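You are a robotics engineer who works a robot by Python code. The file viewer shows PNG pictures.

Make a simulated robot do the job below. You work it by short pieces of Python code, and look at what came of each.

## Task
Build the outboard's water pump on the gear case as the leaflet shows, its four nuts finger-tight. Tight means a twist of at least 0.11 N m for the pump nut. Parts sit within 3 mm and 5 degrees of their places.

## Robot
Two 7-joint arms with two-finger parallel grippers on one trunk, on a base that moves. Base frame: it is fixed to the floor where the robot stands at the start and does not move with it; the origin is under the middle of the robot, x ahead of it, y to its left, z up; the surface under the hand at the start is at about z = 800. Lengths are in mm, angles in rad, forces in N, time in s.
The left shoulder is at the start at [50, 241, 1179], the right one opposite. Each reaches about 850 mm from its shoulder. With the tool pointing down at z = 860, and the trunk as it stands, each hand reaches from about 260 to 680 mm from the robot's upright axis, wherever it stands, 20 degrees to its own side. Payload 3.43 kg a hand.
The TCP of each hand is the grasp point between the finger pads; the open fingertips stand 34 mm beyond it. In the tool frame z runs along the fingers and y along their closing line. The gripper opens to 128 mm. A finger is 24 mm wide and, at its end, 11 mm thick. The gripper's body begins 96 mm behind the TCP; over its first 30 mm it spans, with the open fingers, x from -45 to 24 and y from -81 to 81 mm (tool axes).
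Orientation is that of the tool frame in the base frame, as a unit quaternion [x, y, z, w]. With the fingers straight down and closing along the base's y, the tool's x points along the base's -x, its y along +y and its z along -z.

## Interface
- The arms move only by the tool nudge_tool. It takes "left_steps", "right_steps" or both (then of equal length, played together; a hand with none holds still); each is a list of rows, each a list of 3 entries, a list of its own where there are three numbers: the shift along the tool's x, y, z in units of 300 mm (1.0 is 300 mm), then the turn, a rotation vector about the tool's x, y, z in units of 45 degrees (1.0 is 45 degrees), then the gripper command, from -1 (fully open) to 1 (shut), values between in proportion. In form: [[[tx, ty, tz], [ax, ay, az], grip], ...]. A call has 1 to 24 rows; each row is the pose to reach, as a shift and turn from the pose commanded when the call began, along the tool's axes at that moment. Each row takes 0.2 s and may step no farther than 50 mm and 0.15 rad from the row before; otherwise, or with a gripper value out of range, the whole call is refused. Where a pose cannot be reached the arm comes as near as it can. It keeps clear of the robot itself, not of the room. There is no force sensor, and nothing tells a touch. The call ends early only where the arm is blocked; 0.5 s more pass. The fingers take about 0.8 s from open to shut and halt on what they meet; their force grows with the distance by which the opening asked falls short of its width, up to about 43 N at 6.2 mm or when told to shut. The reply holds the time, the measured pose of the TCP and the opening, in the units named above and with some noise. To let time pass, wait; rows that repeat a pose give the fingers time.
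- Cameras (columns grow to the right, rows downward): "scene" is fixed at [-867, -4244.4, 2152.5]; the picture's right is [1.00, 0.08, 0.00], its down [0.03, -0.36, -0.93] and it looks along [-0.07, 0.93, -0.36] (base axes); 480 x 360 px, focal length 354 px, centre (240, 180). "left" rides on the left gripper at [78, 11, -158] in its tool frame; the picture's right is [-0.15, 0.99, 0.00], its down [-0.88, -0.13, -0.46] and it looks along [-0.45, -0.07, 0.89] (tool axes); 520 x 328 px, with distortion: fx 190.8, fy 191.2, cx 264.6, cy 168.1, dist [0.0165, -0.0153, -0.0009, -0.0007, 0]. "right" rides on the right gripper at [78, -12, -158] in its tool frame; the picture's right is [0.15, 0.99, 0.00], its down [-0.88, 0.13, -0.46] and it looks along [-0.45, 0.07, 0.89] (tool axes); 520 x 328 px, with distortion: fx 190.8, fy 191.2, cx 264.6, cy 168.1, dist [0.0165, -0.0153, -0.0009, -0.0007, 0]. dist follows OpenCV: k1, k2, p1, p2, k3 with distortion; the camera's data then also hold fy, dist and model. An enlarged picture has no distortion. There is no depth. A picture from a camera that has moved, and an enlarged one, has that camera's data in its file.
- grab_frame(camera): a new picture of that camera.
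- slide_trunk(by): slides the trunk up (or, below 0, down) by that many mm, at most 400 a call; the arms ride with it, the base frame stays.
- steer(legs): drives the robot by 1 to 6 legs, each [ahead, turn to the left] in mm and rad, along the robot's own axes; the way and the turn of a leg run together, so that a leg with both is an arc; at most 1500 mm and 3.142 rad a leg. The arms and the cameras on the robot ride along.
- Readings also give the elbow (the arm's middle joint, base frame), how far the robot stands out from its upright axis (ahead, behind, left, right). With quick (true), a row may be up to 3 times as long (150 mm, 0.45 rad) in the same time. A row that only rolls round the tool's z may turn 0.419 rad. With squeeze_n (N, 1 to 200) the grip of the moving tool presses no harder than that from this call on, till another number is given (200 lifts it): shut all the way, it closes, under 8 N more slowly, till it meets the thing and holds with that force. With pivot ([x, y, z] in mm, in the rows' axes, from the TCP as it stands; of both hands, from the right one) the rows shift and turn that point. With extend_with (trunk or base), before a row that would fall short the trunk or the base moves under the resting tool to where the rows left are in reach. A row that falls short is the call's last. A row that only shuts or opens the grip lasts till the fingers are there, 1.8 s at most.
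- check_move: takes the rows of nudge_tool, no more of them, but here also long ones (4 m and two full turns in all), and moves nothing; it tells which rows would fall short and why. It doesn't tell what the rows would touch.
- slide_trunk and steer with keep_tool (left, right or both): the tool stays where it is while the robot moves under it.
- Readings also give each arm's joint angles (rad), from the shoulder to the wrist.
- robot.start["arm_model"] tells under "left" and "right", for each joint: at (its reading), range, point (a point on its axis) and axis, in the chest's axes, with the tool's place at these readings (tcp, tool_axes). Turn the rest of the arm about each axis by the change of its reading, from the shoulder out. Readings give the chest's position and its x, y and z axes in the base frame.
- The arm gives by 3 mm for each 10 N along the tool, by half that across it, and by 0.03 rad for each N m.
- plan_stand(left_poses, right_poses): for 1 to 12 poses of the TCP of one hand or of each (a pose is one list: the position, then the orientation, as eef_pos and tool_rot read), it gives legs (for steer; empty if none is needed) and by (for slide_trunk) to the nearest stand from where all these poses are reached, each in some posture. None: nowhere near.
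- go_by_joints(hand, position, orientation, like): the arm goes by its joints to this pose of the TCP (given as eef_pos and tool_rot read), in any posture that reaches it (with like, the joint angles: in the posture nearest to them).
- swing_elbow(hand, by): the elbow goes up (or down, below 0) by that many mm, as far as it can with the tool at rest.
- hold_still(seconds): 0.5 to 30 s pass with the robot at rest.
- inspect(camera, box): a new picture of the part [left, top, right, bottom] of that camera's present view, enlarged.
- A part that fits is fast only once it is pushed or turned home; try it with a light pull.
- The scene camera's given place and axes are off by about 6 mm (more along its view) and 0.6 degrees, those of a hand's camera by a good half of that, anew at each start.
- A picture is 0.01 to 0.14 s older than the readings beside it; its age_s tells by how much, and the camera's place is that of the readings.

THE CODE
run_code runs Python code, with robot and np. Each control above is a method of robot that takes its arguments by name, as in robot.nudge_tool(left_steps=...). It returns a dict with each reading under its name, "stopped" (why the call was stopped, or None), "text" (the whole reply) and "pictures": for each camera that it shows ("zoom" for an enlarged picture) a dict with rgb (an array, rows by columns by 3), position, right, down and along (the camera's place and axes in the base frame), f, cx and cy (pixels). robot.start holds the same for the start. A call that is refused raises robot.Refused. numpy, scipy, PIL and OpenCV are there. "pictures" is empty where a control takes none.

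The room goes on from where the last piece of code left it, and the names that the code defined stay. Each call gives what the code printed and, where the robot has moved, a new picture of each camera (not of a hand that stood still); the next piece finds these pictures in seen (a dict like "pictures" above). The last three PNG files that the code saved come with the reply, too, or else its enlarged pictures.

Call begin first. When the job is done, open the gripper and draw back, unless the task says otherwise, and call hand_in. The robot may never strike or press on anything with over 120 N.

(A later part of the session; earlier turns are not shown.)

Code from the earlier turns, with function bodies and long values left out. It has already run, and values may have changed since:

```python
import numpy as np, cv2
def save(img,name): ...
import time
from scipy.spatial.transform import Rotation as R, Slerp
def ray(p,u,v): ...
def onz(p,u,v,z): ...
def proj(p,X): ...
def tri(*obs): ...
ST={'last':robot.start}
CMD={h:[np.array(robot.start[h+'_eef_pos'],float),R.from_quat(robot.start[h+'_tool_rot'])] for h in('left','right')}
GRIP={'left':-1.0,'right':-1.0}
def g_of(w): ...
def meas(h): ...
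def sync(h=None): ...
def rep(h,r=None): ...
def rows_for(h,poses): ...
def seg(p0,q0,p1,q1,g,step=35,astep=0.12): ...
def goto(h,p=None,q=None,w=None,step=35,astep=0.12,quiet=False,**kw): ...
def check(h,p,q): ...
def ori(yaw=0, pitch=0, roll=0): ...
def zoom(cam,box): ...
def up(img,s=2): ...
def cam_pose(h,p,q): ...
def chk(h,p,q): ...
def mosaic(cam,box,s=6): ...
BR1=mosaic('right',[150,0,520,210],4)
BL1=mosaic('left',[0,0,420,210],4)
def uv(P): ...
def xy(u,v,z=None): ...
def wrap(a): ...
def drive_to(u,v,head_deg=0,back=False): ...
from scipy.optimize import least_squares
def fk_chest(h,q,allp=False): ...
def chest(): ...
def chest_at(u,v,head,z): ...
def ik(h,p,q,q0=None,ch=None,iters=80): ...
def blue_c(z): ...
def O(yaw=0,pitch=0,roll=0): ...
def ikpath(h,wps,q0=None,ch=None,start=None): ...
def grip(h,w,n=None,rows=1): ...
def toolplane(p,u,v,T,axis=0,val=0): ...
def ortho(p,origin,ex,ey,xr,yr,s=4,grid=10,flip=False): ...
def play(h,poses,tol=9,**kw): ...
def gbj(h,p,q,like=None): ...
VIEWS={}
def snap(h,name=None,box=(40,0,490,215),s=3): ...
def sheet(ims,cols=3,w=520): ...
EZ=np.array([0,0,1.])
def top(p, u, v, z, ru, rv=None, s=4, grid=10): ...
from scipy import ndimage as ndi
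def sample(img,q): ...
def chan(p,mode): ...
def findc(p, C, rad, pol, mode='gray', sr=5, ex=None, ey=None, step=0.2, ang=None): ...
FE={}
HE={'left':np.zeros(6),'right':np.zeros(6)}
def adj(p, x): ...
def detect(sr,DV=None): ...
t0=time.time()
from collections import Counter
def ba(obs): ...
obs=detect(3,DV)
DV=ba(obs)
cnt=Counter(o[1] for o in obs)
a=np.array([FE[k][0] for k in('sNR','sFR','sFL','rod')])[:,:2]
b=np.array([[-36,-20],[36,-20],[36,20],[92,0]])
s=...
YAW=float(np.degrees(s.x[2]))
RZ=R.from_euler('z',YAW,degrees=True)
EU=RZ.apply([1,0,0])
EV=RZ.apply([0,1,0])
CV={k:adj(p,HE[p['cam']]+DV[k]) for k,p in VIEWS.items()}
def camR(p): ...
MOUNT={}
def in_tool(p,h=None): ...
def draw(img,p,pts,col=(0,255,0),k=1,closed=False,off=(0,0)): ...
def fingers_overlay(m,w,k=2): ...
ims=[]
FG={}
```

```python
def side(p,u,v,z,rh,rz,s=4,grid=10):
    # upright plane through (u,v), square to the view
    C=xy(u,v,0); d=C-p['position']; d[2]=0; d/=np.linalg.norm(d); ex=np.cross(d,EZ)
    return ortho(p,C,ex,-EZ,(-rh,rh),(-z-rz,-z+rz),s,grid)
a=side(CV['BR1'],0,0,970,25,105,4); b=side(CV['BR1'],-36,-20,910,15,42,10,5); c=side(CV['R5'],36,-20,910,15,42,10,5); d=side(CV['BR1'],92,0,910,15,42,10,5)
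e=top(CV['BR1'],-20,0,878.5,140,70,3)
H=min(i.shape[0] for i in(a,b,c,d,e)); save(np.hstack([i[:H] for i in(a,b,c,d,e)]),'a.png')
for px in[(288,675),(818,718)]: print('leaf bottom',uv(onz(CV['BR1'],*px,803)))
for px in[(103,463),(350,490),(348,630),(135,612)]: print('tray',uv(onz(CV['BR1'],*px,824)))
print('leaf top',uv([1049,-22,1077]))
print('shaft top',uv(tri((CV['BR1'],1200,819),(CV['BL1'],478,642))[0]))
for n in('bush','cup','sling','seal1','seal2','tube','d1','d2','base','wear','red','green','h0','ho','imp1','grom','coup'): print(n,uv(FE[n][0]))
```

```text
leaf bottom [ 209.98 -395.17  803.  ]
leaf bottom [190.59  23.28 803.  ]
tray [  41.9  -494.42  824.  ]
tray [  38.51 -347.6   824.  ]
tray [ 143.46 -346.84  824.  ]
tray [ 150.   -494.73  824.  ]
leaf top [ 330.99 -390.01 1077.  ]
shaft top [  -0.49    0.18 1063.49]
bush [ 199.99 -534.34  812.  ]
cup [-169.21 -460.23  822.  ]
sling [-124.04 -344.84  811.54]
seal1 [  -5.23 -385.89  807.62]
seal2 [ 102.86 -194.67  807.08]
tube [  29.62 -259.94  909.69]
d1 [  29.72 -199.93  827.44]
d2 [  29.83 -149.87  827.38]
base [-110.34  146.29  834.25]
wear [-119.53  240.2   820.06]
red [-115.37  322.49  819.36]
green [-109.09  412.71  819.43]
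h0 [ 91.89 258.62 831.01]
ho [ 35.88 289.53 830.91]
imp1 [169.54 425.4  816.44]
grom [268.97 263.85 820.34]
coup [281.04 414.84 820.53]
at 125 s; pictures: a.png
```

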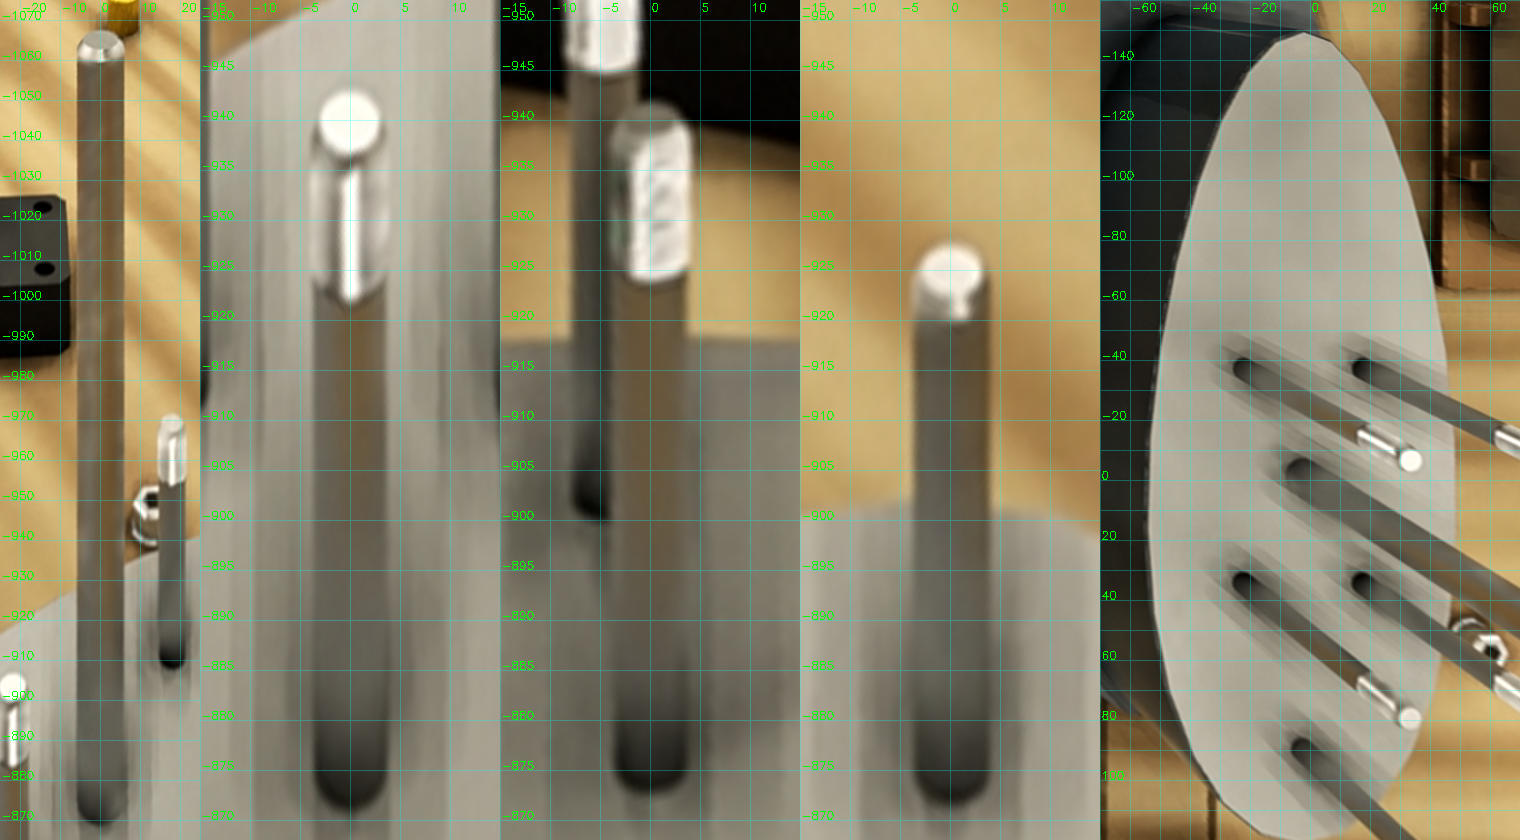

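```python
ZT=800.5; ZD=874.6
def cyl(u,v,r,z0,z1,n=10,dz=3):
    th=np.linspace(0,2*np.pi,n,endpoint=False); zs=np.r_[np.arange(z0,z1,dz),z1]
    P=[[u+r*np.cos(t),v+r*np.sin(t),z] for t in th for z in zs]
    for rr in np.arange(0,r,4): P+=[[u+rr*np.cos(t),v+rr*np.sin(t),z1] for t in th]
    return np.array(P)
def box(u0,u1,v0,v1,z0,z1,d=4):
    U,V,Z=np.meshgrid(np.linspace(u0,u1,int((u1-u0)/d)+2),np.linspace(v0,v1,int((v1-v0)/d)+2),np.linspace(z0,z1,int((z1-z0)/d)+2)); P=np.stack([U.ravel(),V.ravel(),Z.ravel()],1)
    return P[(P[:,0]==u0)|(P[:,0]==u1)|(P[:,1]==v0)|(P[:,1]==v1)|(P[:,2]==z1)]
OB={}
OB['shaft']=cyl(0,0,6,ZD,1065); OB['rod']=cyl(92,0,4,ZD,925)
for n,(a,b) in dict(sNR=(-36,-20),sNL=(-36,20),sFR=(36,-20),sFL=(36,20)).items(): OB[n]=cyl(a,b,4,ZD,940)
P=box(-148,124,-52,52,ZT,ZD,3); P=P[((P[:,0]-np.where(P[:,0]>10,10,10))/np.where(P[:,0]>10,114,158))**2+(P[:,1]/52)**2<=1]; 
th=np.linspace(0,2*np.pi,120); E=np.array([[10+np.cos(t)*(114 if np.cos(t)>0 else 158),52*np.sin(t),z] for t in th for z in np.arange(ZT,ZD,6)]); OB['case']=np.vstack([P,E])
s_,t_=np.meshgrid(np.linspace(0,1,60),np.linspace(0,1,45)); A0,A1=np.array([210,-397,801.]),np.array([190,25,801.]); up_=np.array([124,6,277.])
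OB['leaflet']=A0+s_.reshape(-1,1)*(A1-A0)+t_.reshape(-1,1)*up_
OB['tray']=box(37,150,-496,-345,ZT,826,6); OB['tube']=cyl(29.6,-260,4,ZT,910); OB['stand']=box(8,52,-285,-120,ZT,813,6)
OB['d1']=cyl(29.7,-200,4,ZT,827.5); OB['d2']=cyl(29.8,-150,4,ZT,827.5)
OB['cup']=cyl(-169,-460,24,ZT,824); OB['sling']=cyl(-124,-345,14,ZT,812); OB['seal1']=cyl(-5,-386,12,ZT,808); OB['seal2']=cyl(103,-195,12,ZT,808)
for n,z in dict(base=834.3,wear=820,red=819.5,green=819.5).items():
    c=uv(FE[n][0]); OB[n]=box(c[0]-47,c[0]+47,c[1]-29,c[1]+29,818,z,3)
OB['rails']=np.vstack([box(-155,-146,115,470,ZT,818,3),box(-95,-86,115,470,ZT,818,3)])
OB['hous']=np.vstack([cyl(u,v,30,ZT,831,16,8) for u,v in[(120,244),(92,259),(55,279)]]); OB['imp1']=cyl(169.5,425.4,21,ZT,817); OB['imp2']=cyl(211,535,21,ZT,817); OB['grom']=cyl(269,264,9,ZT,821); OB['coup']=cyl(281,415,9,ZT,821)
OB['nutA']=cyl(101,124,9,ZT,813);OB['nutB']=cyl(249,68,9,ZT,813)
def gboxes(h,w):
    cy=12 if h=='left' else -12; B={}
    for s,n in((1,'f+'),(-1,'f-')):
        a,b=sorted((s*w/2,s*(w/2+11))); B[n]=([-12,a,-12],[12,b,34]); a,b=sorted((s*w/2,s*(w/2+17))); B[n+'root']=([-12.5,a,-96],[12.5,b,-12])
    B['body']=([-24,-68,-148],[24,68,-96]); B['side']=([-45,-21,-142],[-24,21,-97]); B['wrist']=([-38,-38,-275],[38,38,-148]); B['cam']=([30,cy-27,-192],[104,cy+27,-148])
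    return B
def clear(h,p,q,w=None,skip=()):
    w=(1-GRIP[h])*64 if w is None else w
    pu=uv(p); qu=(RZ.inv()*q); M=qu.as_matrix(); B=gboxes(h,w); out={}
    for n,Pt in OB.items():
        if n in skip: continue
        T=(Pt-pu)@M
        if np.abs(T).max(1).min()>330: continue
        for bn,(lo,hi) in B.items():
            d=np.maximum(np.array(lo)-T,T-np.array(hi)); dd=np.linalg.norm(np.maximum(d,0),axis=1)+np.minimum(d.max(1),0); m=dd.min()
            if m<out.get(n,(1e9,))[0]: out[n]=(round(float(m),1),bn)
    zz=[(round(float(min((pu+M@np.array([x,y,z]))[2] for x in(lo[0],hi[0]) for y in(lo[1],hi[1]) for z in(lo[2],hi[2]))-ZT),1),bn) for bn,(lo,hi) in B.items()]
    if 'table' not in skip: out['table']=min(zz)
    return sorted([(v[0],k,v[1]) for k,v in out.items()])[:4]
def pathclear(h,wps,w=None,skip=(),start=None):
    p,q=start or CMD[h]; best={}
    for P,Q in wps:
        for a,b,_ in seg(p,q,P,Q,0,15,0.08):
            for d,n,bn in clear(h,a,b,w,skip):
                if d<best.get(n,(1e9,))[0]: best[n]=(d,n,bn)
        p,q=P,Q
    return sorted(best.values())[:4]
def move(h,wps,w=None,skip=(),margin=8,step=35,astep=0.12,quiet=False,**kw):
    pc=pathclear(h,wps,w,skip)
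    if pc and pc[0][0]<margin: raise RuntimeError('clearance %s'%pc)
    t=robot.check_move(**{h+'_steps':rows_for(h,[(P,Q,GRIP[h]) for P,Q in wps])})['text']
    if 'every row is in reach' not in t: raise RuntimeError(t)
    g=GRIP[h] if w is None else g_of(w); poses=[]; p,q=CMD[h]
    for P,Q in wps: poses+=seg(p,q,P,Q,g,step,astep); p,q=P,Q
    play(h,poses,**kw)
    if not quiet: print(h,'at',uv(meas(h)[0]),'d',RZ.inv().apply(meas(h)[0]-CMD[h][0]),'drot',np.degrees(RZ.inv().apply((meas(h)[1]*CMD[h][1].inv()).as_rotvec())),'w',ST['last'][h+'_gripper_width'],'clear',pc[:2])
def tcp_for(Pw,pt,Q): return np.array(Pw,float)-Q.apply(pt)
def corner_pt(pitch,a,c):
    # tool coordinates of the point that lies a mm ahead of and c mm under the fingertips' lowest corner
    M=ori(0,pitch).inv(); return np.array([12,0,34.])+M.apply([a,0,-c])
def look(h,box=(205,100,315,195),s=6,name=None):
    ST['last']=robot.hold_still(seconds=0.5)
    m=mosaic(h,list(box),s); m=adj(m,HE[h]); m['w']=ST['last'][h+'_gripper_width']
    # tool pose that goes with this camera pose
    t,q=MOUNT[h]; Q=camR(m)*q.inv(); m['T']=(m['position']-Q.apply(t),Q)
    if name: CV[name]=m
    return m
Q=O(-25,25); pt=corner_pt(25,4,1.5); print(pt)
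P=tcp_for(xy(200,-534,ZT+35),pt,Q)
move('right',[(P+[0,0,120],Q),(P,Q)],w=50)
m=look('right'); save(np.hstack([fingers_overlay(m,m['w'],1)[:500],top(m,200,-534,812,25,s=10,grid=5)]),'a.png')
```

```text
[ 9.01  0.   37.05]
right at [ 190.78 -534.02  876.4 ] d [-2.42 -3.19  3.51] drot [ 0.24 -0.07  0.19] w 50.1 clear [(36.5, 'table', 'f+'), (57.8, 'tray', 'f+')]
at 130 s; pictures: scene, right, a.png
```

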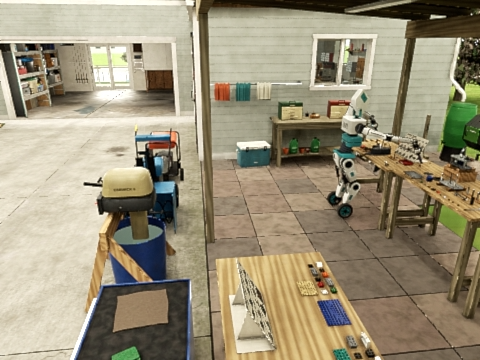

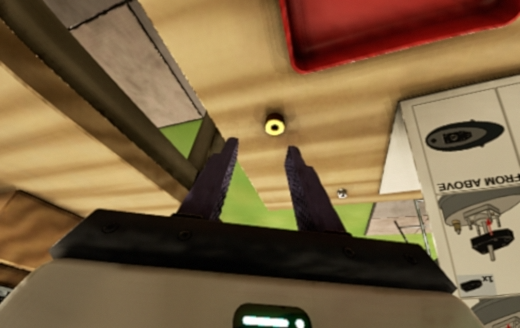

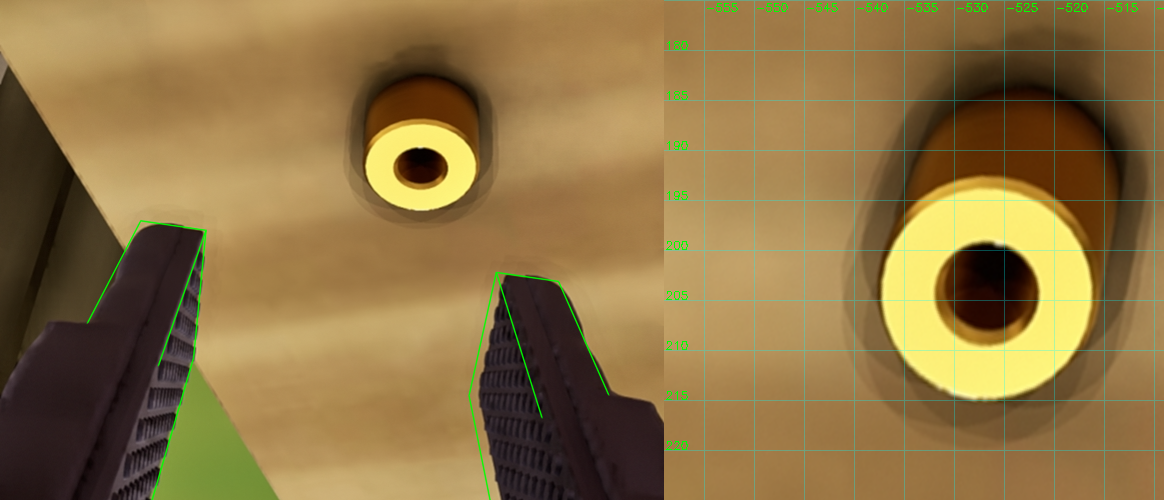

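```python
def mtri(views,C,rad,pol,mode='gray',sr=5,minfr=0.6,verbose=True):
    C=np.array(C,float)
    for it in range(2):
        ob=[];inf=[]
        for p in views:
            f=findc(p,C,rad,pol,mode,sr)
            if f and f[3]>minfr: ob.append((p,*proj(p,f[0]))); inf.append((round(float(f[1]),2),round(float(f[3]),2)))
        if len(ob)<2: print('few',inf); return None
        C,e=tri(*ob)
    if verbose: print(uv(C),np.round(e,2),inf)
    return C
C=mtri([m,CV['R1'],CV['BL1']],xy(204,-527,812),np.arange(10,11.3,.2),-1,'G',8)
save(side(m,*uv(C)[:2],806,16,20,12,5),'a.png'); print(uv(m['position']),uv(m['T'][0]),uv(meas('right')[0]),uv(CMD['right'][0]))
```

```text
[ 203.97 -526.68  811.83] [0.39 0.26 0.18] [(10.6, 1.0), (10.8, 1.0), (10.0, 0.6)]
[  63.81 -487.1   984.25] [ 191.07 -534.28  878.07] [ 190.78 -534.02  876.4 ] [ 193.21 -530.83  872.89]
at 130 s; pictures: a.png
```

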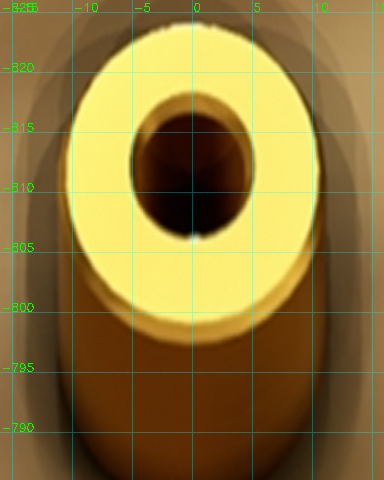

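```python
NOM={h:(np.array([78,11.5 if h=='left' else -11.5,-158.]),MOUNT[h][1]*R.from_rotvec(HE[h][3:]).inv()) for h in HE}
def est(h,hold=True):
    if hold: ST['last']=robot.hold_still(seconds=0.5)
    p=robot.grab_frame(camera=h)['pictures'][h]; t,q=NOM[h]; Q=camR(p)*q.inv(); P=p['position']-Q.apply(t)
    P2,Q2=meas(h); return (P+P2)/2,R.concatenate([Q,Q2]).mean()
def resync(h):
    P,Q=est(h); CMD[h]=[P,Q]; return P,Q
def fine(h,P,Q,n=2,tol=0.7,w=None,step=12,**kw):
    for i in range(n):
        p,q=resync(h); e=np.array(P)-p; a=np.degrees((Q*q.inv()).magnitude())
        if np.linalg.norm(e)<tol and a<0.25 and w is None: break
        goto(h,P,Q,w=w,step=step,astep=0.06,quiet=True,**kw)
    p,q=est(h); print('fine',h,'err',RZ.inv().apply(p-P),np.degrees(RZ.inv().apply((q*Q.inv()).as_rotvec())))
C[2]=ZT
fine('right',tcp_for(C+[0,0,16],pt,Q),Q,w=42,n=1)
fine('right',tcp_for(C,pt,Q),Q,n=1)
m=look('right'); f=findc(m,C+[0,0,11.6],10.6,-1,'G',5); T=m['T']; print('bush bottom in tool',T[1].inv().apply(f[0]-[0,0,11.6]-T[0]),pt,f[1:])
save(fingers_overlay(m,m['w'],1),'a.png')
```

```text
fine right err [ 2.8   2.77 -2.84] [-0.29  0.05 -0.47]
fine right err [-1.15  0.13 -0.75] [-0.3  -0.03  0.1 ]
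bush bottom in tool [ 6.79  0.68 37.44] [ 9.01  0.   37.05] (np.float64(10.6), np.float32(13.6143), np.float64(1.0))
at 134 s; pictures: scene, right, a.png
```

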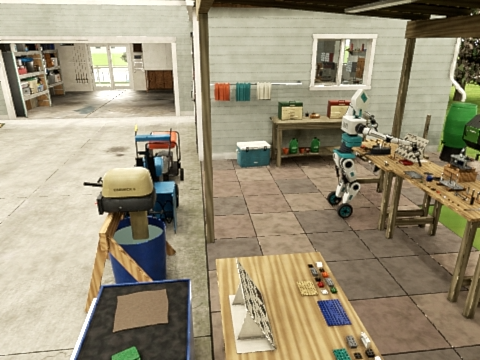

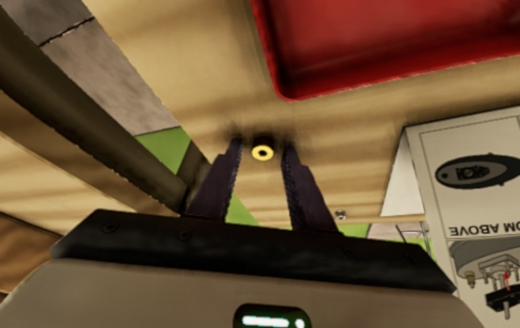

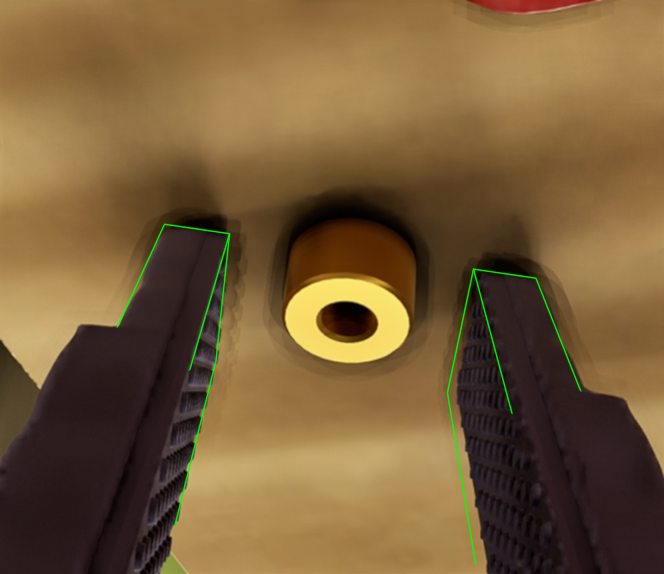

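```python
def fine(h,P,Q,n=1,tol=0.7,w=None,step=12,gain=0.5,quiet=False,**kw):
    for i in range(n):
        goto(h,P,Q,w=w,step=step,astep=0.06,quiet=True,**kw)
        p,q=est(h); e=p-P; ea=(q*Q.inv()).as_rotvec()
        if gain: CMD[h]=[CMD[h][0]+gain*e,R.from_rotvec(gain*ea)*CMD[h][1]]
        if np.linalg.norm(e)<tol: break
    if not quiet: print('fine',h,'err',RZ.inv().apply(e),np.degrees(RZ.inv().apply(ea)))
UPT=m['T'][1].inv().apply(EZ)
print(grip('right',0,20,rows=2))
m1=look('right'); Tg=m1['T']
goto('right',CMD['right'][0]+[0,0,40],step=10)
m2=look('right')
def held(m,guess,up_t,rad,pol,mode='gray',sr=4,ang=None):
    ex=np.cross([0,1,0],up_t); ex/=np.linalg.norm(ex); ey=np.cross(up_t,ex)
    return findc(in_tool(m),np.array(guess,float),rad,pol,mode,sr,ex,ey,step=0.1,ang=ang)
g0=np.array([6.8,0,37.4])+11.6*UPT
for x in(m,m1,m2): print(held(x,g0,UPT,np.arange(10.3,11,.1),-1,'G'),x['w'])
save(np.hstack([m1['rgb'][100:450,180:520],m2['rgb'][100:450,180:520]]),'a.png')
```

```text
20.9
right pos [ 943.6 -178.4  877.2] d [-0.78  1.03 -0.69] drot(deg) [-0.12 -0.12  0.22] w 20.9 t 137.4 stop None
(array([ 1.9 ,  0.61, 26.88]), np.float64(10.5), np.float32(15.502536), np.float64(1.0)) 42.1
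(array([ 0.98,  0.85, 27.31]), np.float64(10.6), np.float32(15.1606245), np.float64(1.0)) 20.9
(array([ 1.03,  0.85, 27.29]), np.float64(10.6), np.float32(14.467068), np.float64(1.0)) 20.9
at 138 s; pictures: scene, right, a.png
```

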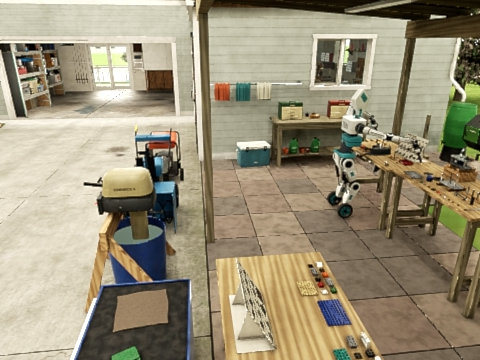

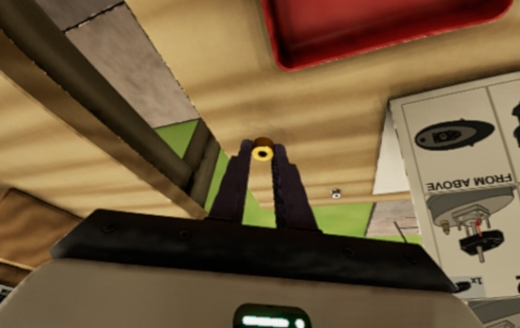

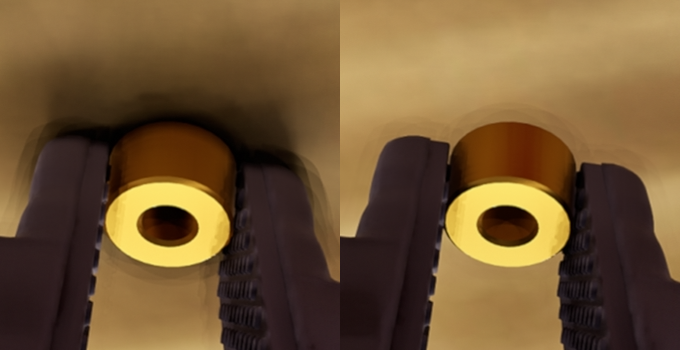

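```python
print(np.degrees(np.arctan2(UPT[0],-UPT[2])),UPT)
def level(yaw,up_t):
    Q=O(yaw,np.degrees(np.arctan2(-up_t[0],-up_t[2]))); a=Q.apply(up_t); ax=np.cross(a,EZ); return R.from_rotvec(ax)*Q
HP=np.array([1.03,0.85,27.29])-11.6*UPT   # bush bottom centre in tool
Q=level(85,UPT)
Pa=tcp_for(xy(92,0,924.6+16),HP,Q)
move('right',[(xy(150,-450,1000),CMD['right'][1]),(xy(90,-170,1010),Q),(Pa+[0,0,15],Q)])
def obs_pose(h,target,yaw,pitch,dist,elev=8):
    # tool pose that puts target at dist from the camera, elev degrees across from the tool axis
    Qo=O(yaw,pitch); d=np.array([-np.sin(np.radians(elev)),0,np.cos(np.radians(elev))]); cam=MOUNT[h][0]
    return tcp_for(target,cam+d*dist+[0,-cam[1],0],Qo),Qo
Po,Qo=obs_pose('left',xy(92,0,930),-45,55,330,12); print(uv(Po),ikpath('left',[(Po,Qo)]))
move('left',[(Po,Qo)],w=128)
fine('right',Pa,Q)
def lookat(h,X,wpx=86,hpx=54,name=None):
    p=robot.grab_frame(camera=h)['pictures'][h]; c=proj(adj(p,HE[h]),X)
    l=np.clip(c[0]-wpx/2,0,520-wpx); t=np.clip(c[1]-hpx/2,0,328-hpx)
    return look(h,(l,t,l+wpx,t+hpx),6,name)
mr=lookat('right',xy(92,0,930),86,100); ml=lookat('left',xy(92,0,930),86,54)
save(np.hstack([side(mr,92,0,925,25,45,8,5),side(ml,92,0,925,45,45,8,5)]),'a.png')
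```

```text
-25.14990669377074 [-0.42 -0.   -0.91]
right at [ 89.42 -10.76 993.6 ] d [-2.4  -0.07  1.26] drot [-0.02  0.14  0.33] w 20.9 clear [(31.6, 'rod', 'f+'), (35.9, 'shaft', 'body')]
[  -3.53   95.53 1035.36] (array([-0.89,  2.13,  0.73,  2.35,  0.69, -0.42,  1.17]), np.float64(0.0), array([-257.85,  482.94, 1287.83]))
left at [  -3.67   97.29 1032.3 ] d [-0.15  1.76 -3.06] drot [ 0.15 -0.2   0.11] w 127.8 clear [(29.4, 'shaft', 'f-'), (65.7, 'sNL', 'f-')]
fine right err [-2.36  0.95  0.38] [0.01 0.17 0.39]
at 149 s; pictures: scene, right, left, a.png
```

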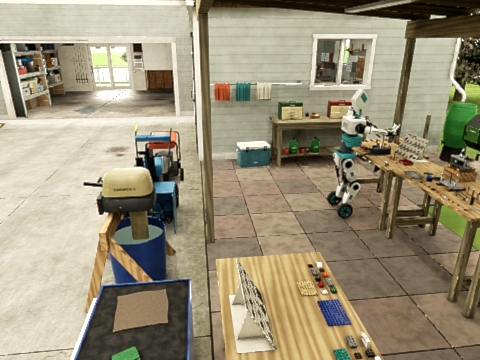

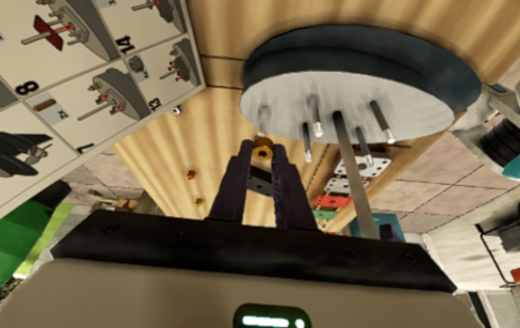

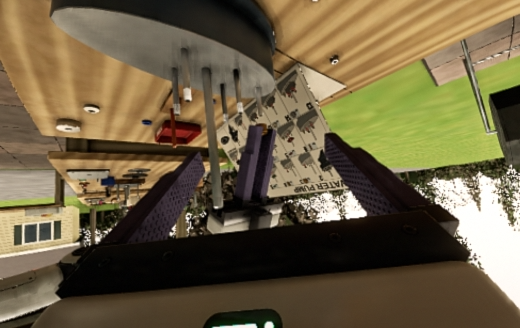

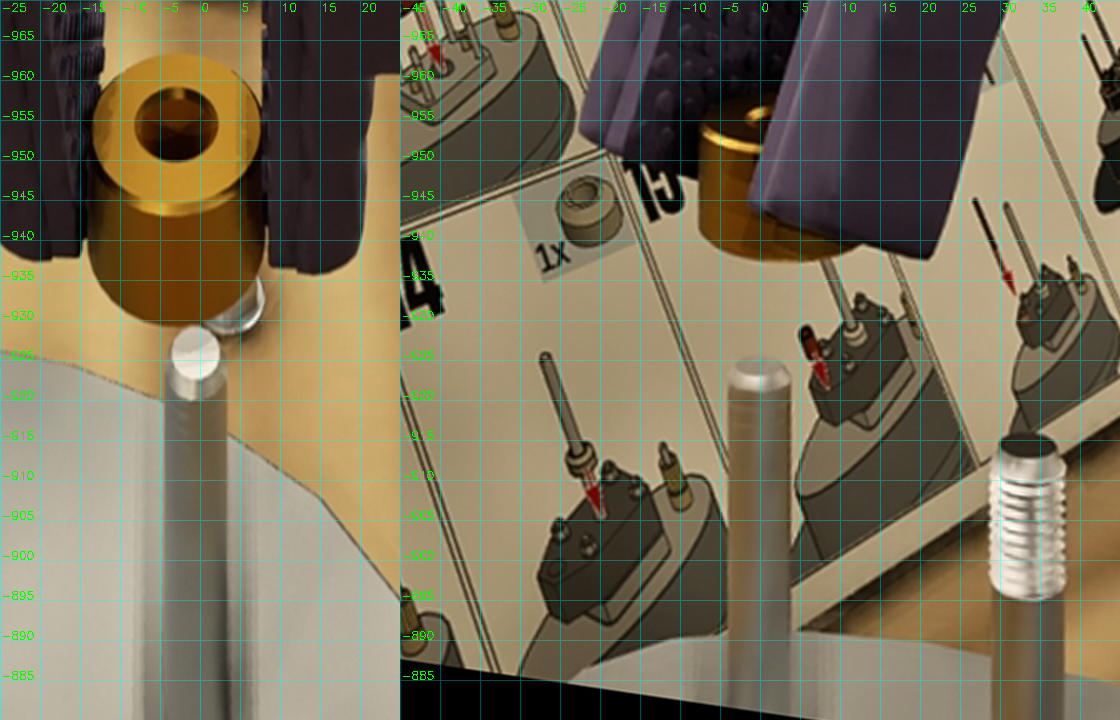

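```python
def rel(h,du=0,dv=0,dz=0,yaw=0,step=8,w=None,about=None,rot=None,**kw):
    P,Q=CMD[h]; Rr=R.from_euler('z',yaw,degrees=True) if rot is None else R.from_rotvec(RZ.apply(np.radians(rot)))
    c=P if about is None else P+Q.apply(about)
    P2=c+Rr.apply(P-c)+RZ.apply([du,dv,dz]); goto(h,P2,Rr*Q,w=w,step=step,astep=0.08,quiet=True,**kw)
    print(h,'at',uv(meas(h)[0]),'d',RZ.inv().apply(meas(h)[0]-CMD[h][0]),'drot',np.degrees(RZ.inv().apply((meas(h)[1]*CMD[h][1].inv()).as_rotvec())),'w',ST['last'][h+'_gripper_width'])
def two(u,v,z,rh=22,rz=28,s=10,hs=('right','left'),fn='a.png',hpx=54,wpx=86):
    ms=[lookat(h,xy(u,v,z),wpx,hpx) for h in hs]
    for m in ms:
        d=uv(xy(u,v,z))-uv(m['position']); az=np.arctan2(d[1],d[0]); print(m['cam'],'right=(%.2f,%.2f)'%(np.sin(az),-np.cos(az)),'tan elev %.2f'%(-d[2]/np.hypot(*d[:2])),'dist %.0f'%np.linalg.norm(d))
    save(np.hstack([side(m,u,v,z,rh,rz,s,5) for m in ms]),fn); return ms
rel('right',2.3,2.5,-12)
ms=two(92,0,925)
```

```text
right at [ 91.97  -8.21 965.3 ] d [-0.96 -0.5  -0.23] drot [-0.1   0.14  0.16] w 20.9
right right=(1.00,-0.00) tan elev 1.03 dist 204
left right=(-0.74,-0.68) tan elev 0.43 dist 333
at 151 s; pictures: scene, right, a.png
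```

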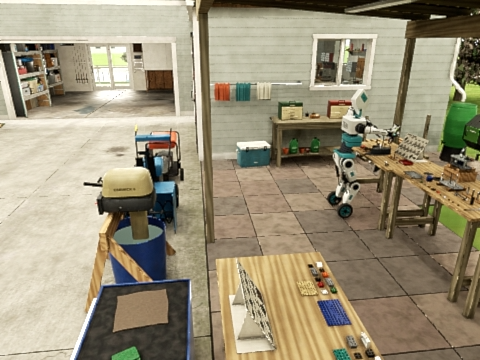

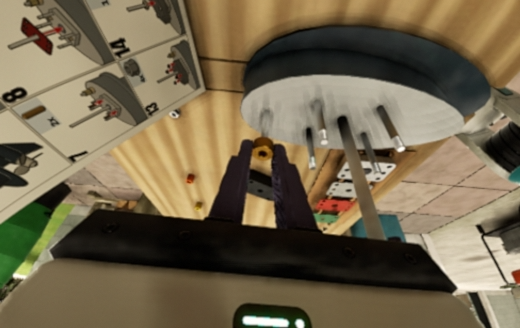

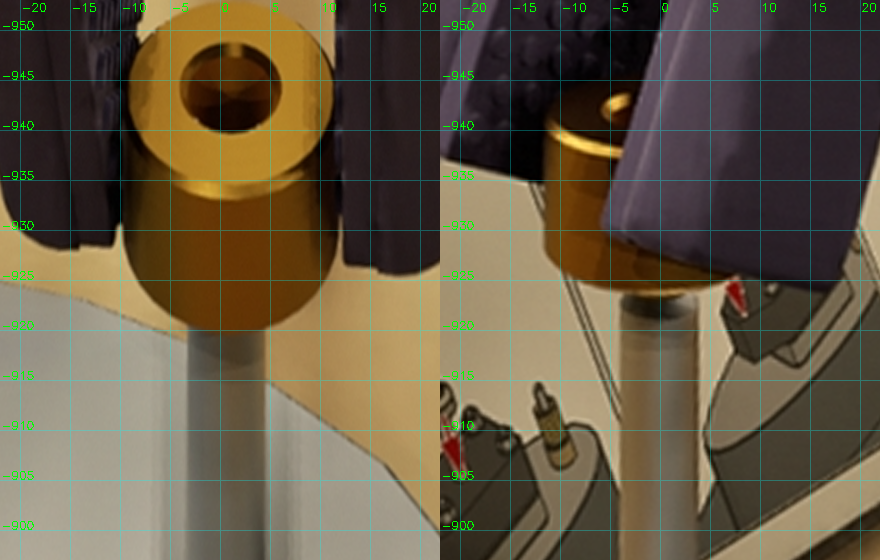

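```python
rel('right',-0.4,-0.1,-12,step=4)
m=lookat('right',xy(92,0,925)); print(held(m,HP+11.6*UPT,UPT,10.6,-1,'G'))
p,q=est('right'); e=RZ.inv().apply(p-CMD['right'][0]); print(e)
if e[2]<2.0:
    rel('right',0,0,-40,step=8)
    print(clear('right',*CMD['right'],w=36))
ms=two(92,0,888)
```

```text
right at [ 91.42  -7.9  952.4 ] d [-1.11 -0.08 -1.13] drot [-0.1   0.14  0.16] w 20.9
(array([ 2.29,  0.54, 26.7 ]), np.float64(10.6), np.float32(4.0838366), np.float64(0.5833333333333334))
[-0.66  0.64 -1.41]
right at [ 90.44  -7.7  912.6 ] d [-2.09  0.12 -0.93] drot [ 0.1  -0.13  0.1 ] w 20.9
[(3.0, 'case', 'f+'), (12.7, 'rod', 'f+'), (16.3, 'sFR', 'f+root'), (25.0, 'sFL', 'f+root')]
right right=(1.00,-0.02) tan elev 0.91 dist 193
left right=(-0.74,-0.68) tan elev 0.55 dist 350
at 156 s; pictures: scene, right, a.png
```

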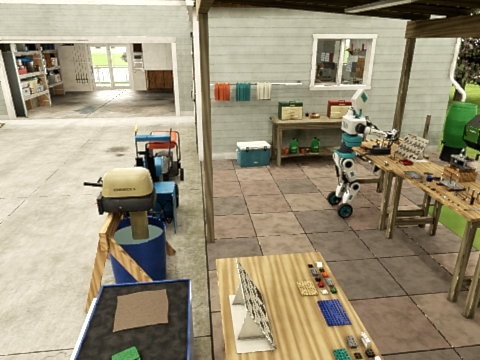

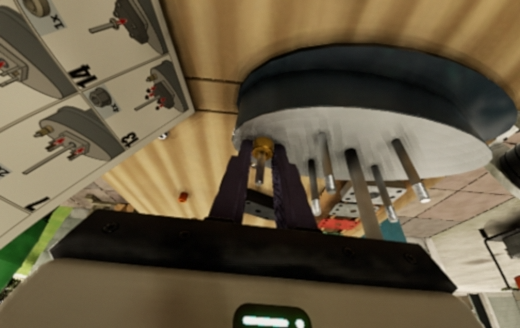

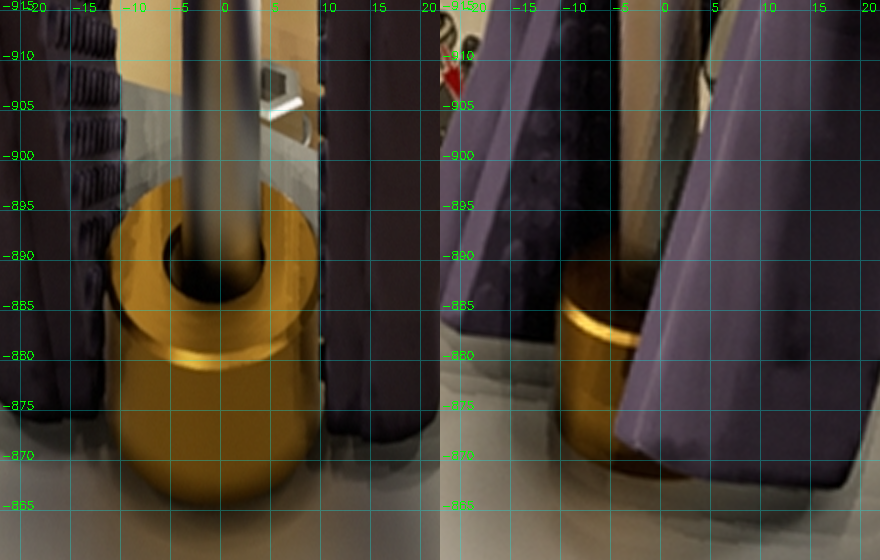

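```python
rel('right',0.3,0,-1.3); grip('right',36); rel('right',0,-10,70,step=20)
OB['bush']=cyl(92,0,11,ZD,ZD+14)
move('right',[(xy(70,-150,1010),O(70,35))])
move('left',[(xy(40,250,1030),O(-10,35))],w=44)
Po,Qo=obs_pose('right',xy(92,0,915),42,52,350,10); print(uv(Po),ikpath('right',[(Po,Qo)]))
move('right',[(Po,Qo)],w=100)
Q=O(15,35); pt=corner_pt(35,3,3.5); C=FE['coup'][0].copy(); C[2]=ZT
P=tcp_for(C+[0,0,35],pt,Q)
move('left',[(P+[-30,0,80],Q),(P,Q)])
m=lookat('left',C+[0,0,15],86,54); save(side(m,*uv(C)[:2],812,20,25,12,5),'a.png')
print(uv(C), ST['last']['left_joint angles'])
```

```text
right at [ 90.54  -7.72 912.5 ] d [-2.29  0.1   0.27] drot [ 0.19 -0.09  0.27] w 20.9
right at [ 90.93 -17.39 980.4 ] d [-1.9   0.43 -1.83] drot [ 0.21 -0.08  0.2 ] w 36.2
right at [  68.58 -149.79 1011.1 ] d [-1.42  0.21  1.1 ] drot [ 0.17 -0.33 -0.05] w 36.2 clear [(24.4, 'sFR', 'f+'), (34.8, 'rod', 'f+')]
left at [  40.73  251.44 1028.4 ] d [ 0.73  1.44 -1.6 ] drot [-0.05 -0.01 -0.15] w 43.6 clear [(56.3, 'shaft', 'f-'), (85.4, 'sNL', 'f-')]
[ -12.26  -93.87 1045.8 ] (array([ 1.38,  0.97, -1.32,  2.32,  1.01, -0.97,  0.71]), np.float64(0.0), array([-247.01, -500.  , 1149.26]))
right at [ -13.12  -95.78 1043.  ] d [-0.86 -1.91 -2.8 ] drot [-0.07  0.05  0.06] w 99.8 clear [(31.8, 'shaft', 'f+'), (72.1, 'sNR', 'f+')]
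Traceback (most recent call last):
  File "code43", line 10, in <module>
    move('left',[(P+[-30,0,80],Q),(P,Q)])
    ~~~~^^^^^^^^^^^^^^^^^^^^^^^^^^^^^^^^^
  File "code36", line 57, in move
    if 'every row is in reach' not in t: raise RuntimeError(t)
                                         ^^^^^^^^^^^^^^^^^^^^^
RuntimeError: left hand would fall short: row 2 (row 2: joint 1, 2 at its end (1 is at the shoulder); short by 75.0 mm and 0.0 rad; another posture of the arm reaches the last pose; with extend_with the robot looks for a place from which the rows are in reach)
at 163 s; pictures: scene, right, left
```

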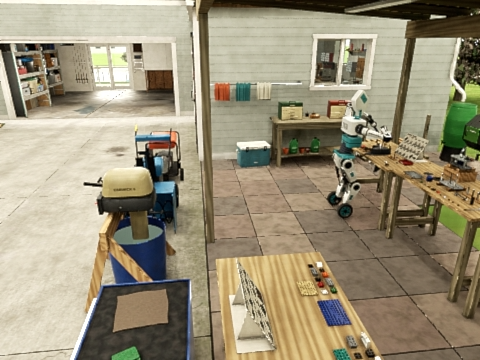

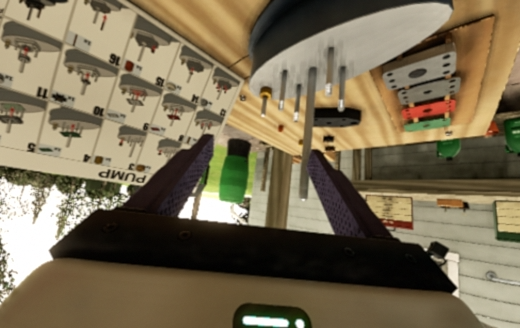

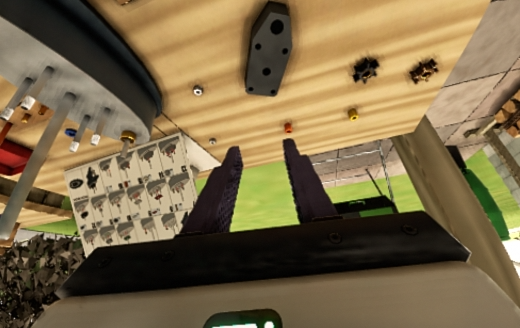

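```python
print(ST['last']['left_joint angles'],ST['last']['right_joint angles'])
Pf,Qf=xy(0,380,1200),O(0,35)
j0=ikpath('left',[(Pf,Qf)])[0]; print(j0)
for s3 in(-1.3,1.3):
  for s5 in(-1.5,1.5):
    x,e,ea,el=ik('left',Pf,Qf,[1.7,1.1,s3,2.0,s5,-1.3,0]); print(x,round(e,1),uv(el))
```

```text
[-0.572, 2.19, 0.51, 2.152, 1.381, -0.759, 1.018] [1.335, 0.972, -1.283, 2.327, 1.002, -0.976, 0.693]
[ 0.02  1.95  0.45  1.93  1.79 -1.31  0.55]
[ 1.72 -0.38  0.98  1.94 -1.27 -1.99 -1.33] 10.3 [-131.03  124.95 1255.12]
[ 1.9   1.36 -1.2   1.93  1.54 -1.7   0.59] 0.0 [-326.16  529.07 1214.98]
[ 1.79 -0.38  1.07  1.9  -1.32 -1.99 -1.35] 15.6 [-126.78  123.94 1234.56]
[-0.16  1.86  0.7   1.93  1.72 -1.42  0.57] 0.0 [-372.42  524.89 1278.26]
at 163 s; pictures: none, as the robot has not moved
```

```python
move('left',[(Pf,Qf)])
gbj('left',Pf,Qf,[1.9,1.3,-1.15,1.93,1.5,-1.7,0.6])
move('left',[(P+[-30,0,80],Q),(P,Q)])
m=lookat('left',C+[0,0,15],86,54); save(side(m,*uv(C)[:2],812,20,25,12,5),'a.png')
print(uv(C), ST['last']['left_joint angles'],uv(m['position']))
```

```text
left at [   0.67  378.94 1197.4 ] d [ 0.67 -1.06 -2.6 ] drot [-0.02  0.14 -0.27] w 43.6 clear [(175.6, 'hous', 'f+'), (203.5, 'shaft', 'body')]
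left pos [ 572.1  667.  1200.1] d [0.46 0.09 0.1 ] drot(deg) [0.09 0.29 0.01] w 43.6 t 168.7 stop None
[1.641, 1.342, -0.929, 1.957, 1.489, -1.731, 0.593]
left at [265.08 412.89 872.9 ] d [-3.72  1.33 -0.83] drot [-0.09  0.21 -0.06] w 43.6 clear [(22.3, 'coup', 'f+'), (38.5, 'table', 'f+')]
[281.04 414.84 800.5 ] [1.192, 0.632, -1.169, 0.764, 0.967, -0.911, 0.487] [117.07 385.53 955.56]
at 172 s; pictures: scene, left, a.png
```

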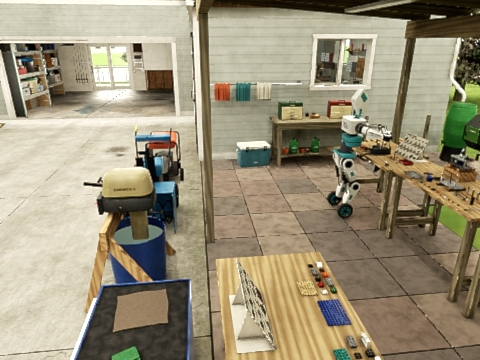

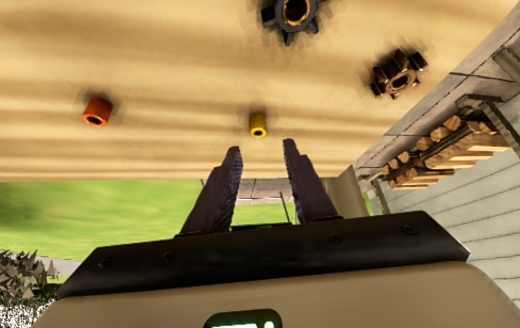

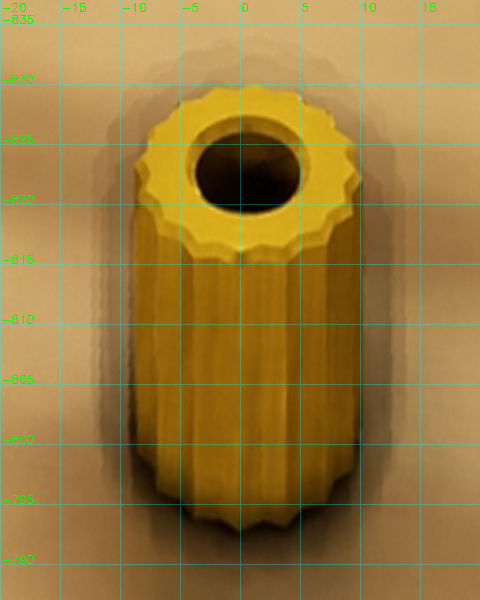

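```python
def locate(h,Ctop,rad,pol,mode,sr=5,ang=None,minfr=0.55):
    m=lookat(h,Ctop); f=findc(m,Ctop,rad,pol,mode,sr,ang=ang,step=0.15)
    if f is None or f[3]<minfr: save(top(m,*uv(Ctop),25,s=10,grid=5),'a.png'); raise RuntimeError('not found %s'%(f,))
    return m,f
def servo_pick(h,Ctop,H,pt,Q,rad,pol,mode,hs=(14,0),tol=1.0,ang=None):
    # pt: wanted place of the part's bottom centre in the tool frame
    Ctop=np.array(Ctop,float)
    for k,dz in enumerate(list(hs)+[0,0,None]):
        m,f=locate(h,Ctop,rad,pol,mode,ang=ang); T=m['T']; p2,_=meas(h)
        dzr=(p2[2]-T[0][2])/2   # mean of the two height readings
        o,d=ray(m,*proj(m,f[0])); o=o+[0,0,dzr]; X=o+d*(Ctop[2]-o[2])/d[2]; Pt=T[0]+[0,0,dzr]
        B=X-[0,0,H]; e=B-(Pt+T[1].apply(pt)); print(' part',uv(X),'r %.1f fr %.2f'%(f[1],f[3]),'to go',RZ.inv().apply(e))
        if dz is None or (k>=len(hs) and np.linalg.norm(e[:2])<tol and abs(e[2])<0.9): break
        ea=(Q*T[1].inv()); Qn=R.from_rotvec(ea.as_rotvec()*0.7)*CMD[h][1]
        goto(h,CMD[h][0]+CMD[h][1].apply(pt)-Qn.apply(pt)+e+[0,0,dz],Qn,step=10,quiet=True)
    return m,T[1].inv().apply(B-Pt),T[1].inv().apply(EZ)
def close_lift(h,n,lift,bt,ut,H,rad,pol,mode,ang=None):
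    w=grip(h,0,n,rows=2); m1=look(h,(220,120,306,174)); rel(h,0,0,lift,step=8); m2=look(h,(220,120,306,174))
    fs=[held(x,bt+H*ut,ut,rad,pol,mode,ang=ang) for x in(m1,m2)]
    print('w',w,m2['w'],'before',bt+H*ut,'held',[(f[0],round(float(f[1]),2),round(float(f[3]),2)) for f in fs])
    save(np.hstack([m1['rgb'][:320,100:420],m2['rgb'][:320,100:420]]),'a.png')
    return fs[1][0]-H*ut
C[2]=822.5
m,bt,ut=servo_pick('left',C,22,pt,Q,[4.9,5.1,5.3],1,'G')
print(bt,pt)
HP=close_lift('left',20,40,bt,ut,22,[4.9,5.1,5.3],1,'G'); UPT=ut
```

```text
part [280.13 413.97 822.5 ] r 5.1 fr 1.00 to go [  2.11  -1.58 -35.25]
 part [280.98 414.41 822.5 ] r 5.1 fr 1.00 to go [ -1.55   0.45 -14.65]
 part [280.01 413.44 822.5 ] r 5.1 fr 0.99 to go [-2.34  0.13  0.91]
 part [279.14 412.95 822.5 ] r 5.1 fr 1.00 to go [ 0.21 -0.1  -0.49]
[11.69 -0.15 39.09] [11.55  0.   38.59]
left at [267.7  408.18 878.5 ] d [ 0.8  -2.49 -0.22] drot [ 0.16 -0.23  0.15] w 17.9
w 17.9 17.9 before [-0.91 -0.07 21.06] held [(array([-1.18,  0.07, 21.25]), 5.1, 0.96), (array([-1.18,  0.08, 21.25]), 4.9, 0.98)]
at 181 s; pictures: scene, left, a.png
```

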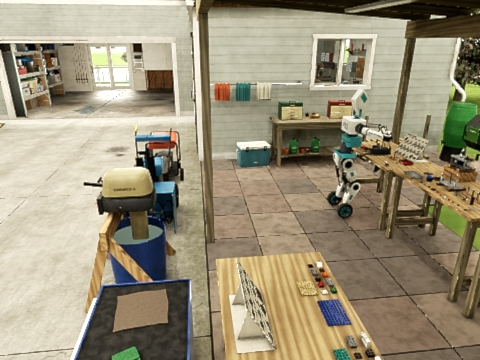

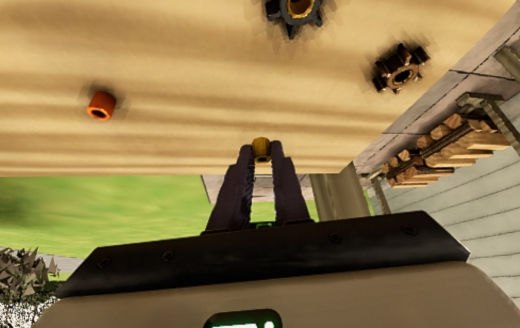

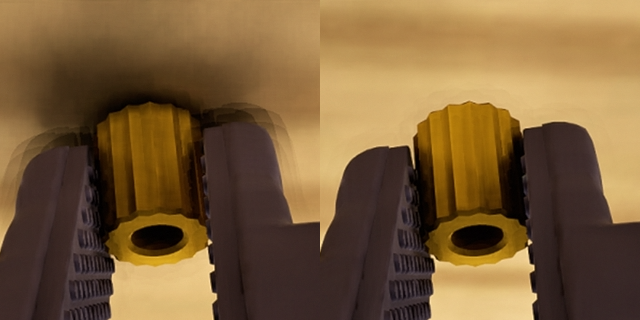

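```python
del OB['coup']
Q=level(-85,UPT); Pa=tcp_for(xy(92,0,924.6+7),HP,Q)
move('left',[(xy(200,350,1000),CMD['left'][1]),(xy(95,170,1010),Q),(Pa+[0,0,20],Q)])
fine('left',Pa,Q)
ms=two(92,0,930,hpx=70)
```

```text
left at [ 90.23   9.89 991.9 ] d [-0.48 -3.18  1.56] drot [ 0.04 -0.12  0.1 ] w 17.9 clear [(30.6, 'rod', 'f-'), (44.2, 'shaft', 'body')]
fine left err [-1.6  -2.85  0.5 ] [ 0.01 -0.16  0.18]
right right=(0.70,-0.72) tan elev 0.48 dist 343
left right=(-1.00,-0.03) tan elev 0.75 dist 202
at 190 s; pictures: scene, left, a.png
```

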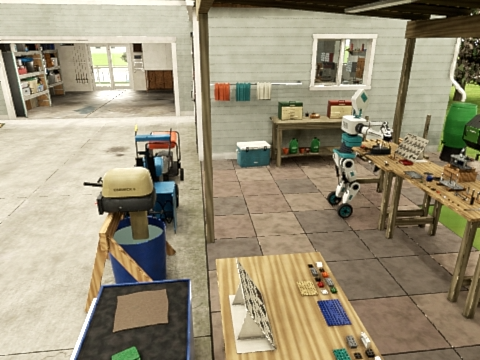

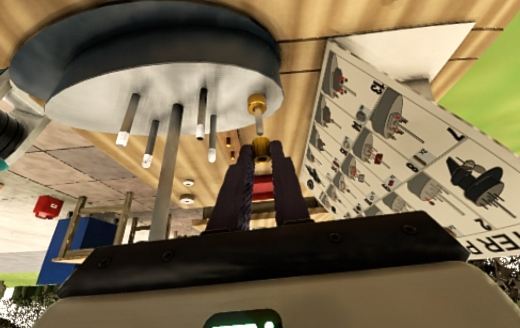

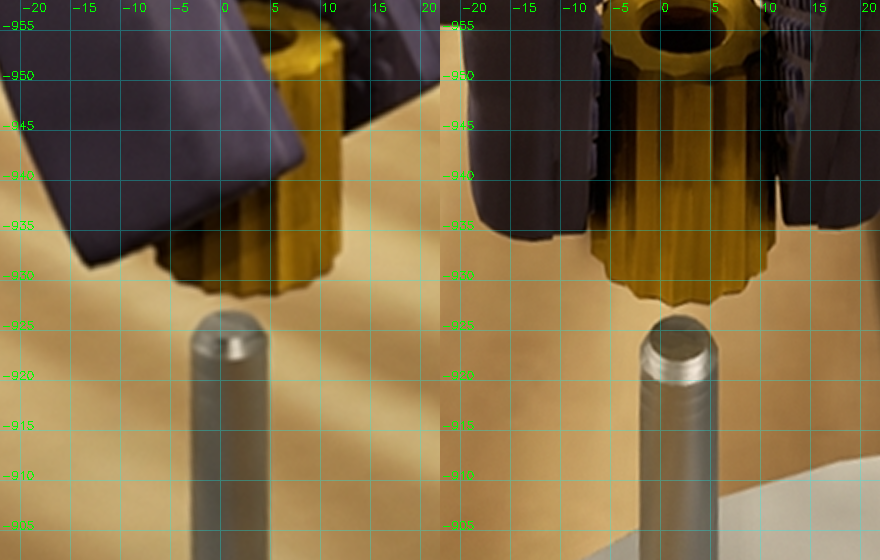

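```python
rel('left',0.4,3.0,-3); rel('left',0,0,-12,step=4)
ms=two(92,0,922,hpx=70)
```

```text
left at [ 89.58  13.7  967.3 ] d [-0.74 -0.95 -0.29] drot [-0.07 -0.08  0.12] w 17.9
left at [ 90.44  14.44 960.2 ] d [ 0.13 -0.21  4.61] drot [-0.38 -0.11 -0.05] w 17.9
right right=(0.70,-0.72) tan elev 0.50 dist 347
left right=(-1.00,-0.02) tan elev 0.69 dist 202
at 192 s; pictures: scene, left, a.png
```

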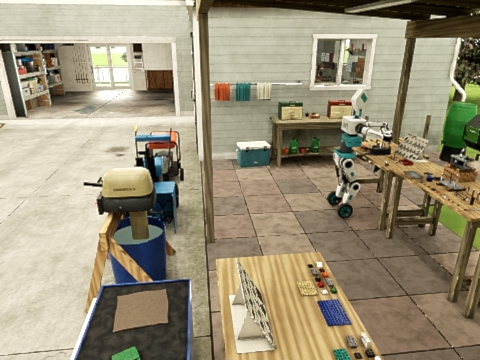

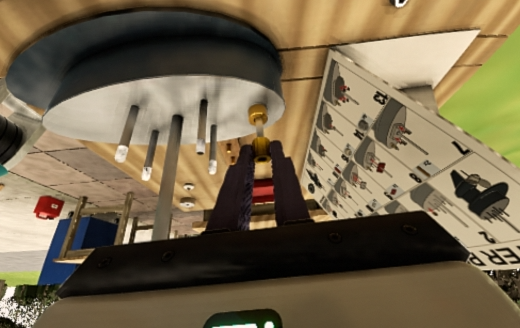

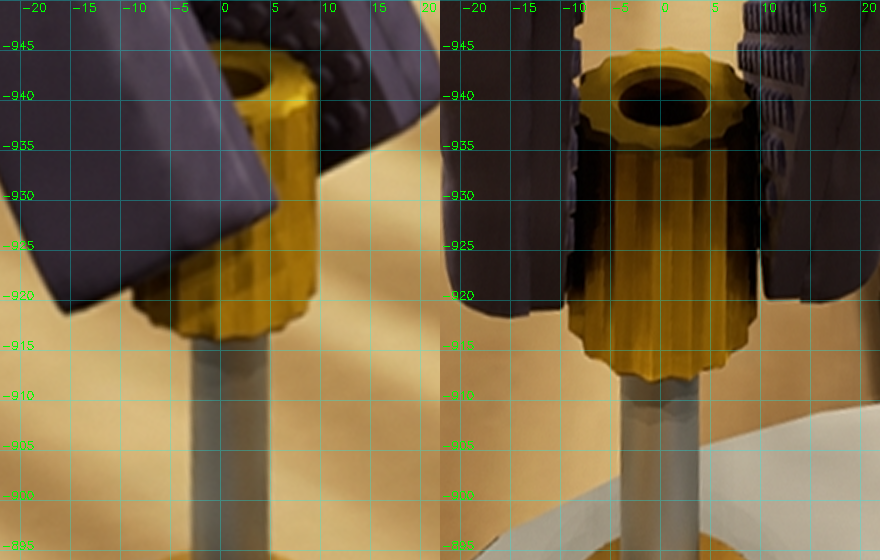

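```python
def dev(h):
    p,q=est(h); e=RZ.inv().apply(p-CMD[h][0]); a=np.degrees(RZ.inv().apply((q*CMD[h][1].inv()).as_rotvec())); print(h,'pos',uv(p),'dev',e,'rot',a); return e,a
dev('left')
rel('left',0,-0.8,0); dev('left')
rel('left',0,0,-3,step=2); dev('left')
ms=two(92,0,922,hpx=70)
```

```text
left pos [ 90.08  14.26 957.52] dev [-0.23 -0.39  1.93] rot [-0.41 -0.08 -0.01]
left at [ 89.81  13.85 956.8 ] d [-0.5   0.01  1.21] drot [-0.29  0.11 -0.12] w 17.9
left pos [ 90.75  14.18 957.63] dev [0.43 0.33 2.04] rot [-0.19  0.03 -0.03]
left at [ 91.19  13.58 953.7 ] d [ 0.87 -0.27  1.11] drot [-0.22 -0.07  0.11] w 17.9
left pos [ 90.69  13.52 953.81] dev [ 0.38 -0.33  1.21] rot [-0.26 -0.08  0.05]
right right=(0.70,-0.72) tan elev 0.50 dist 347
left right=(-1.00,-0.02) tan elev 0.68 dist 199
at 196 s; pictures: scene, left, a.png
```

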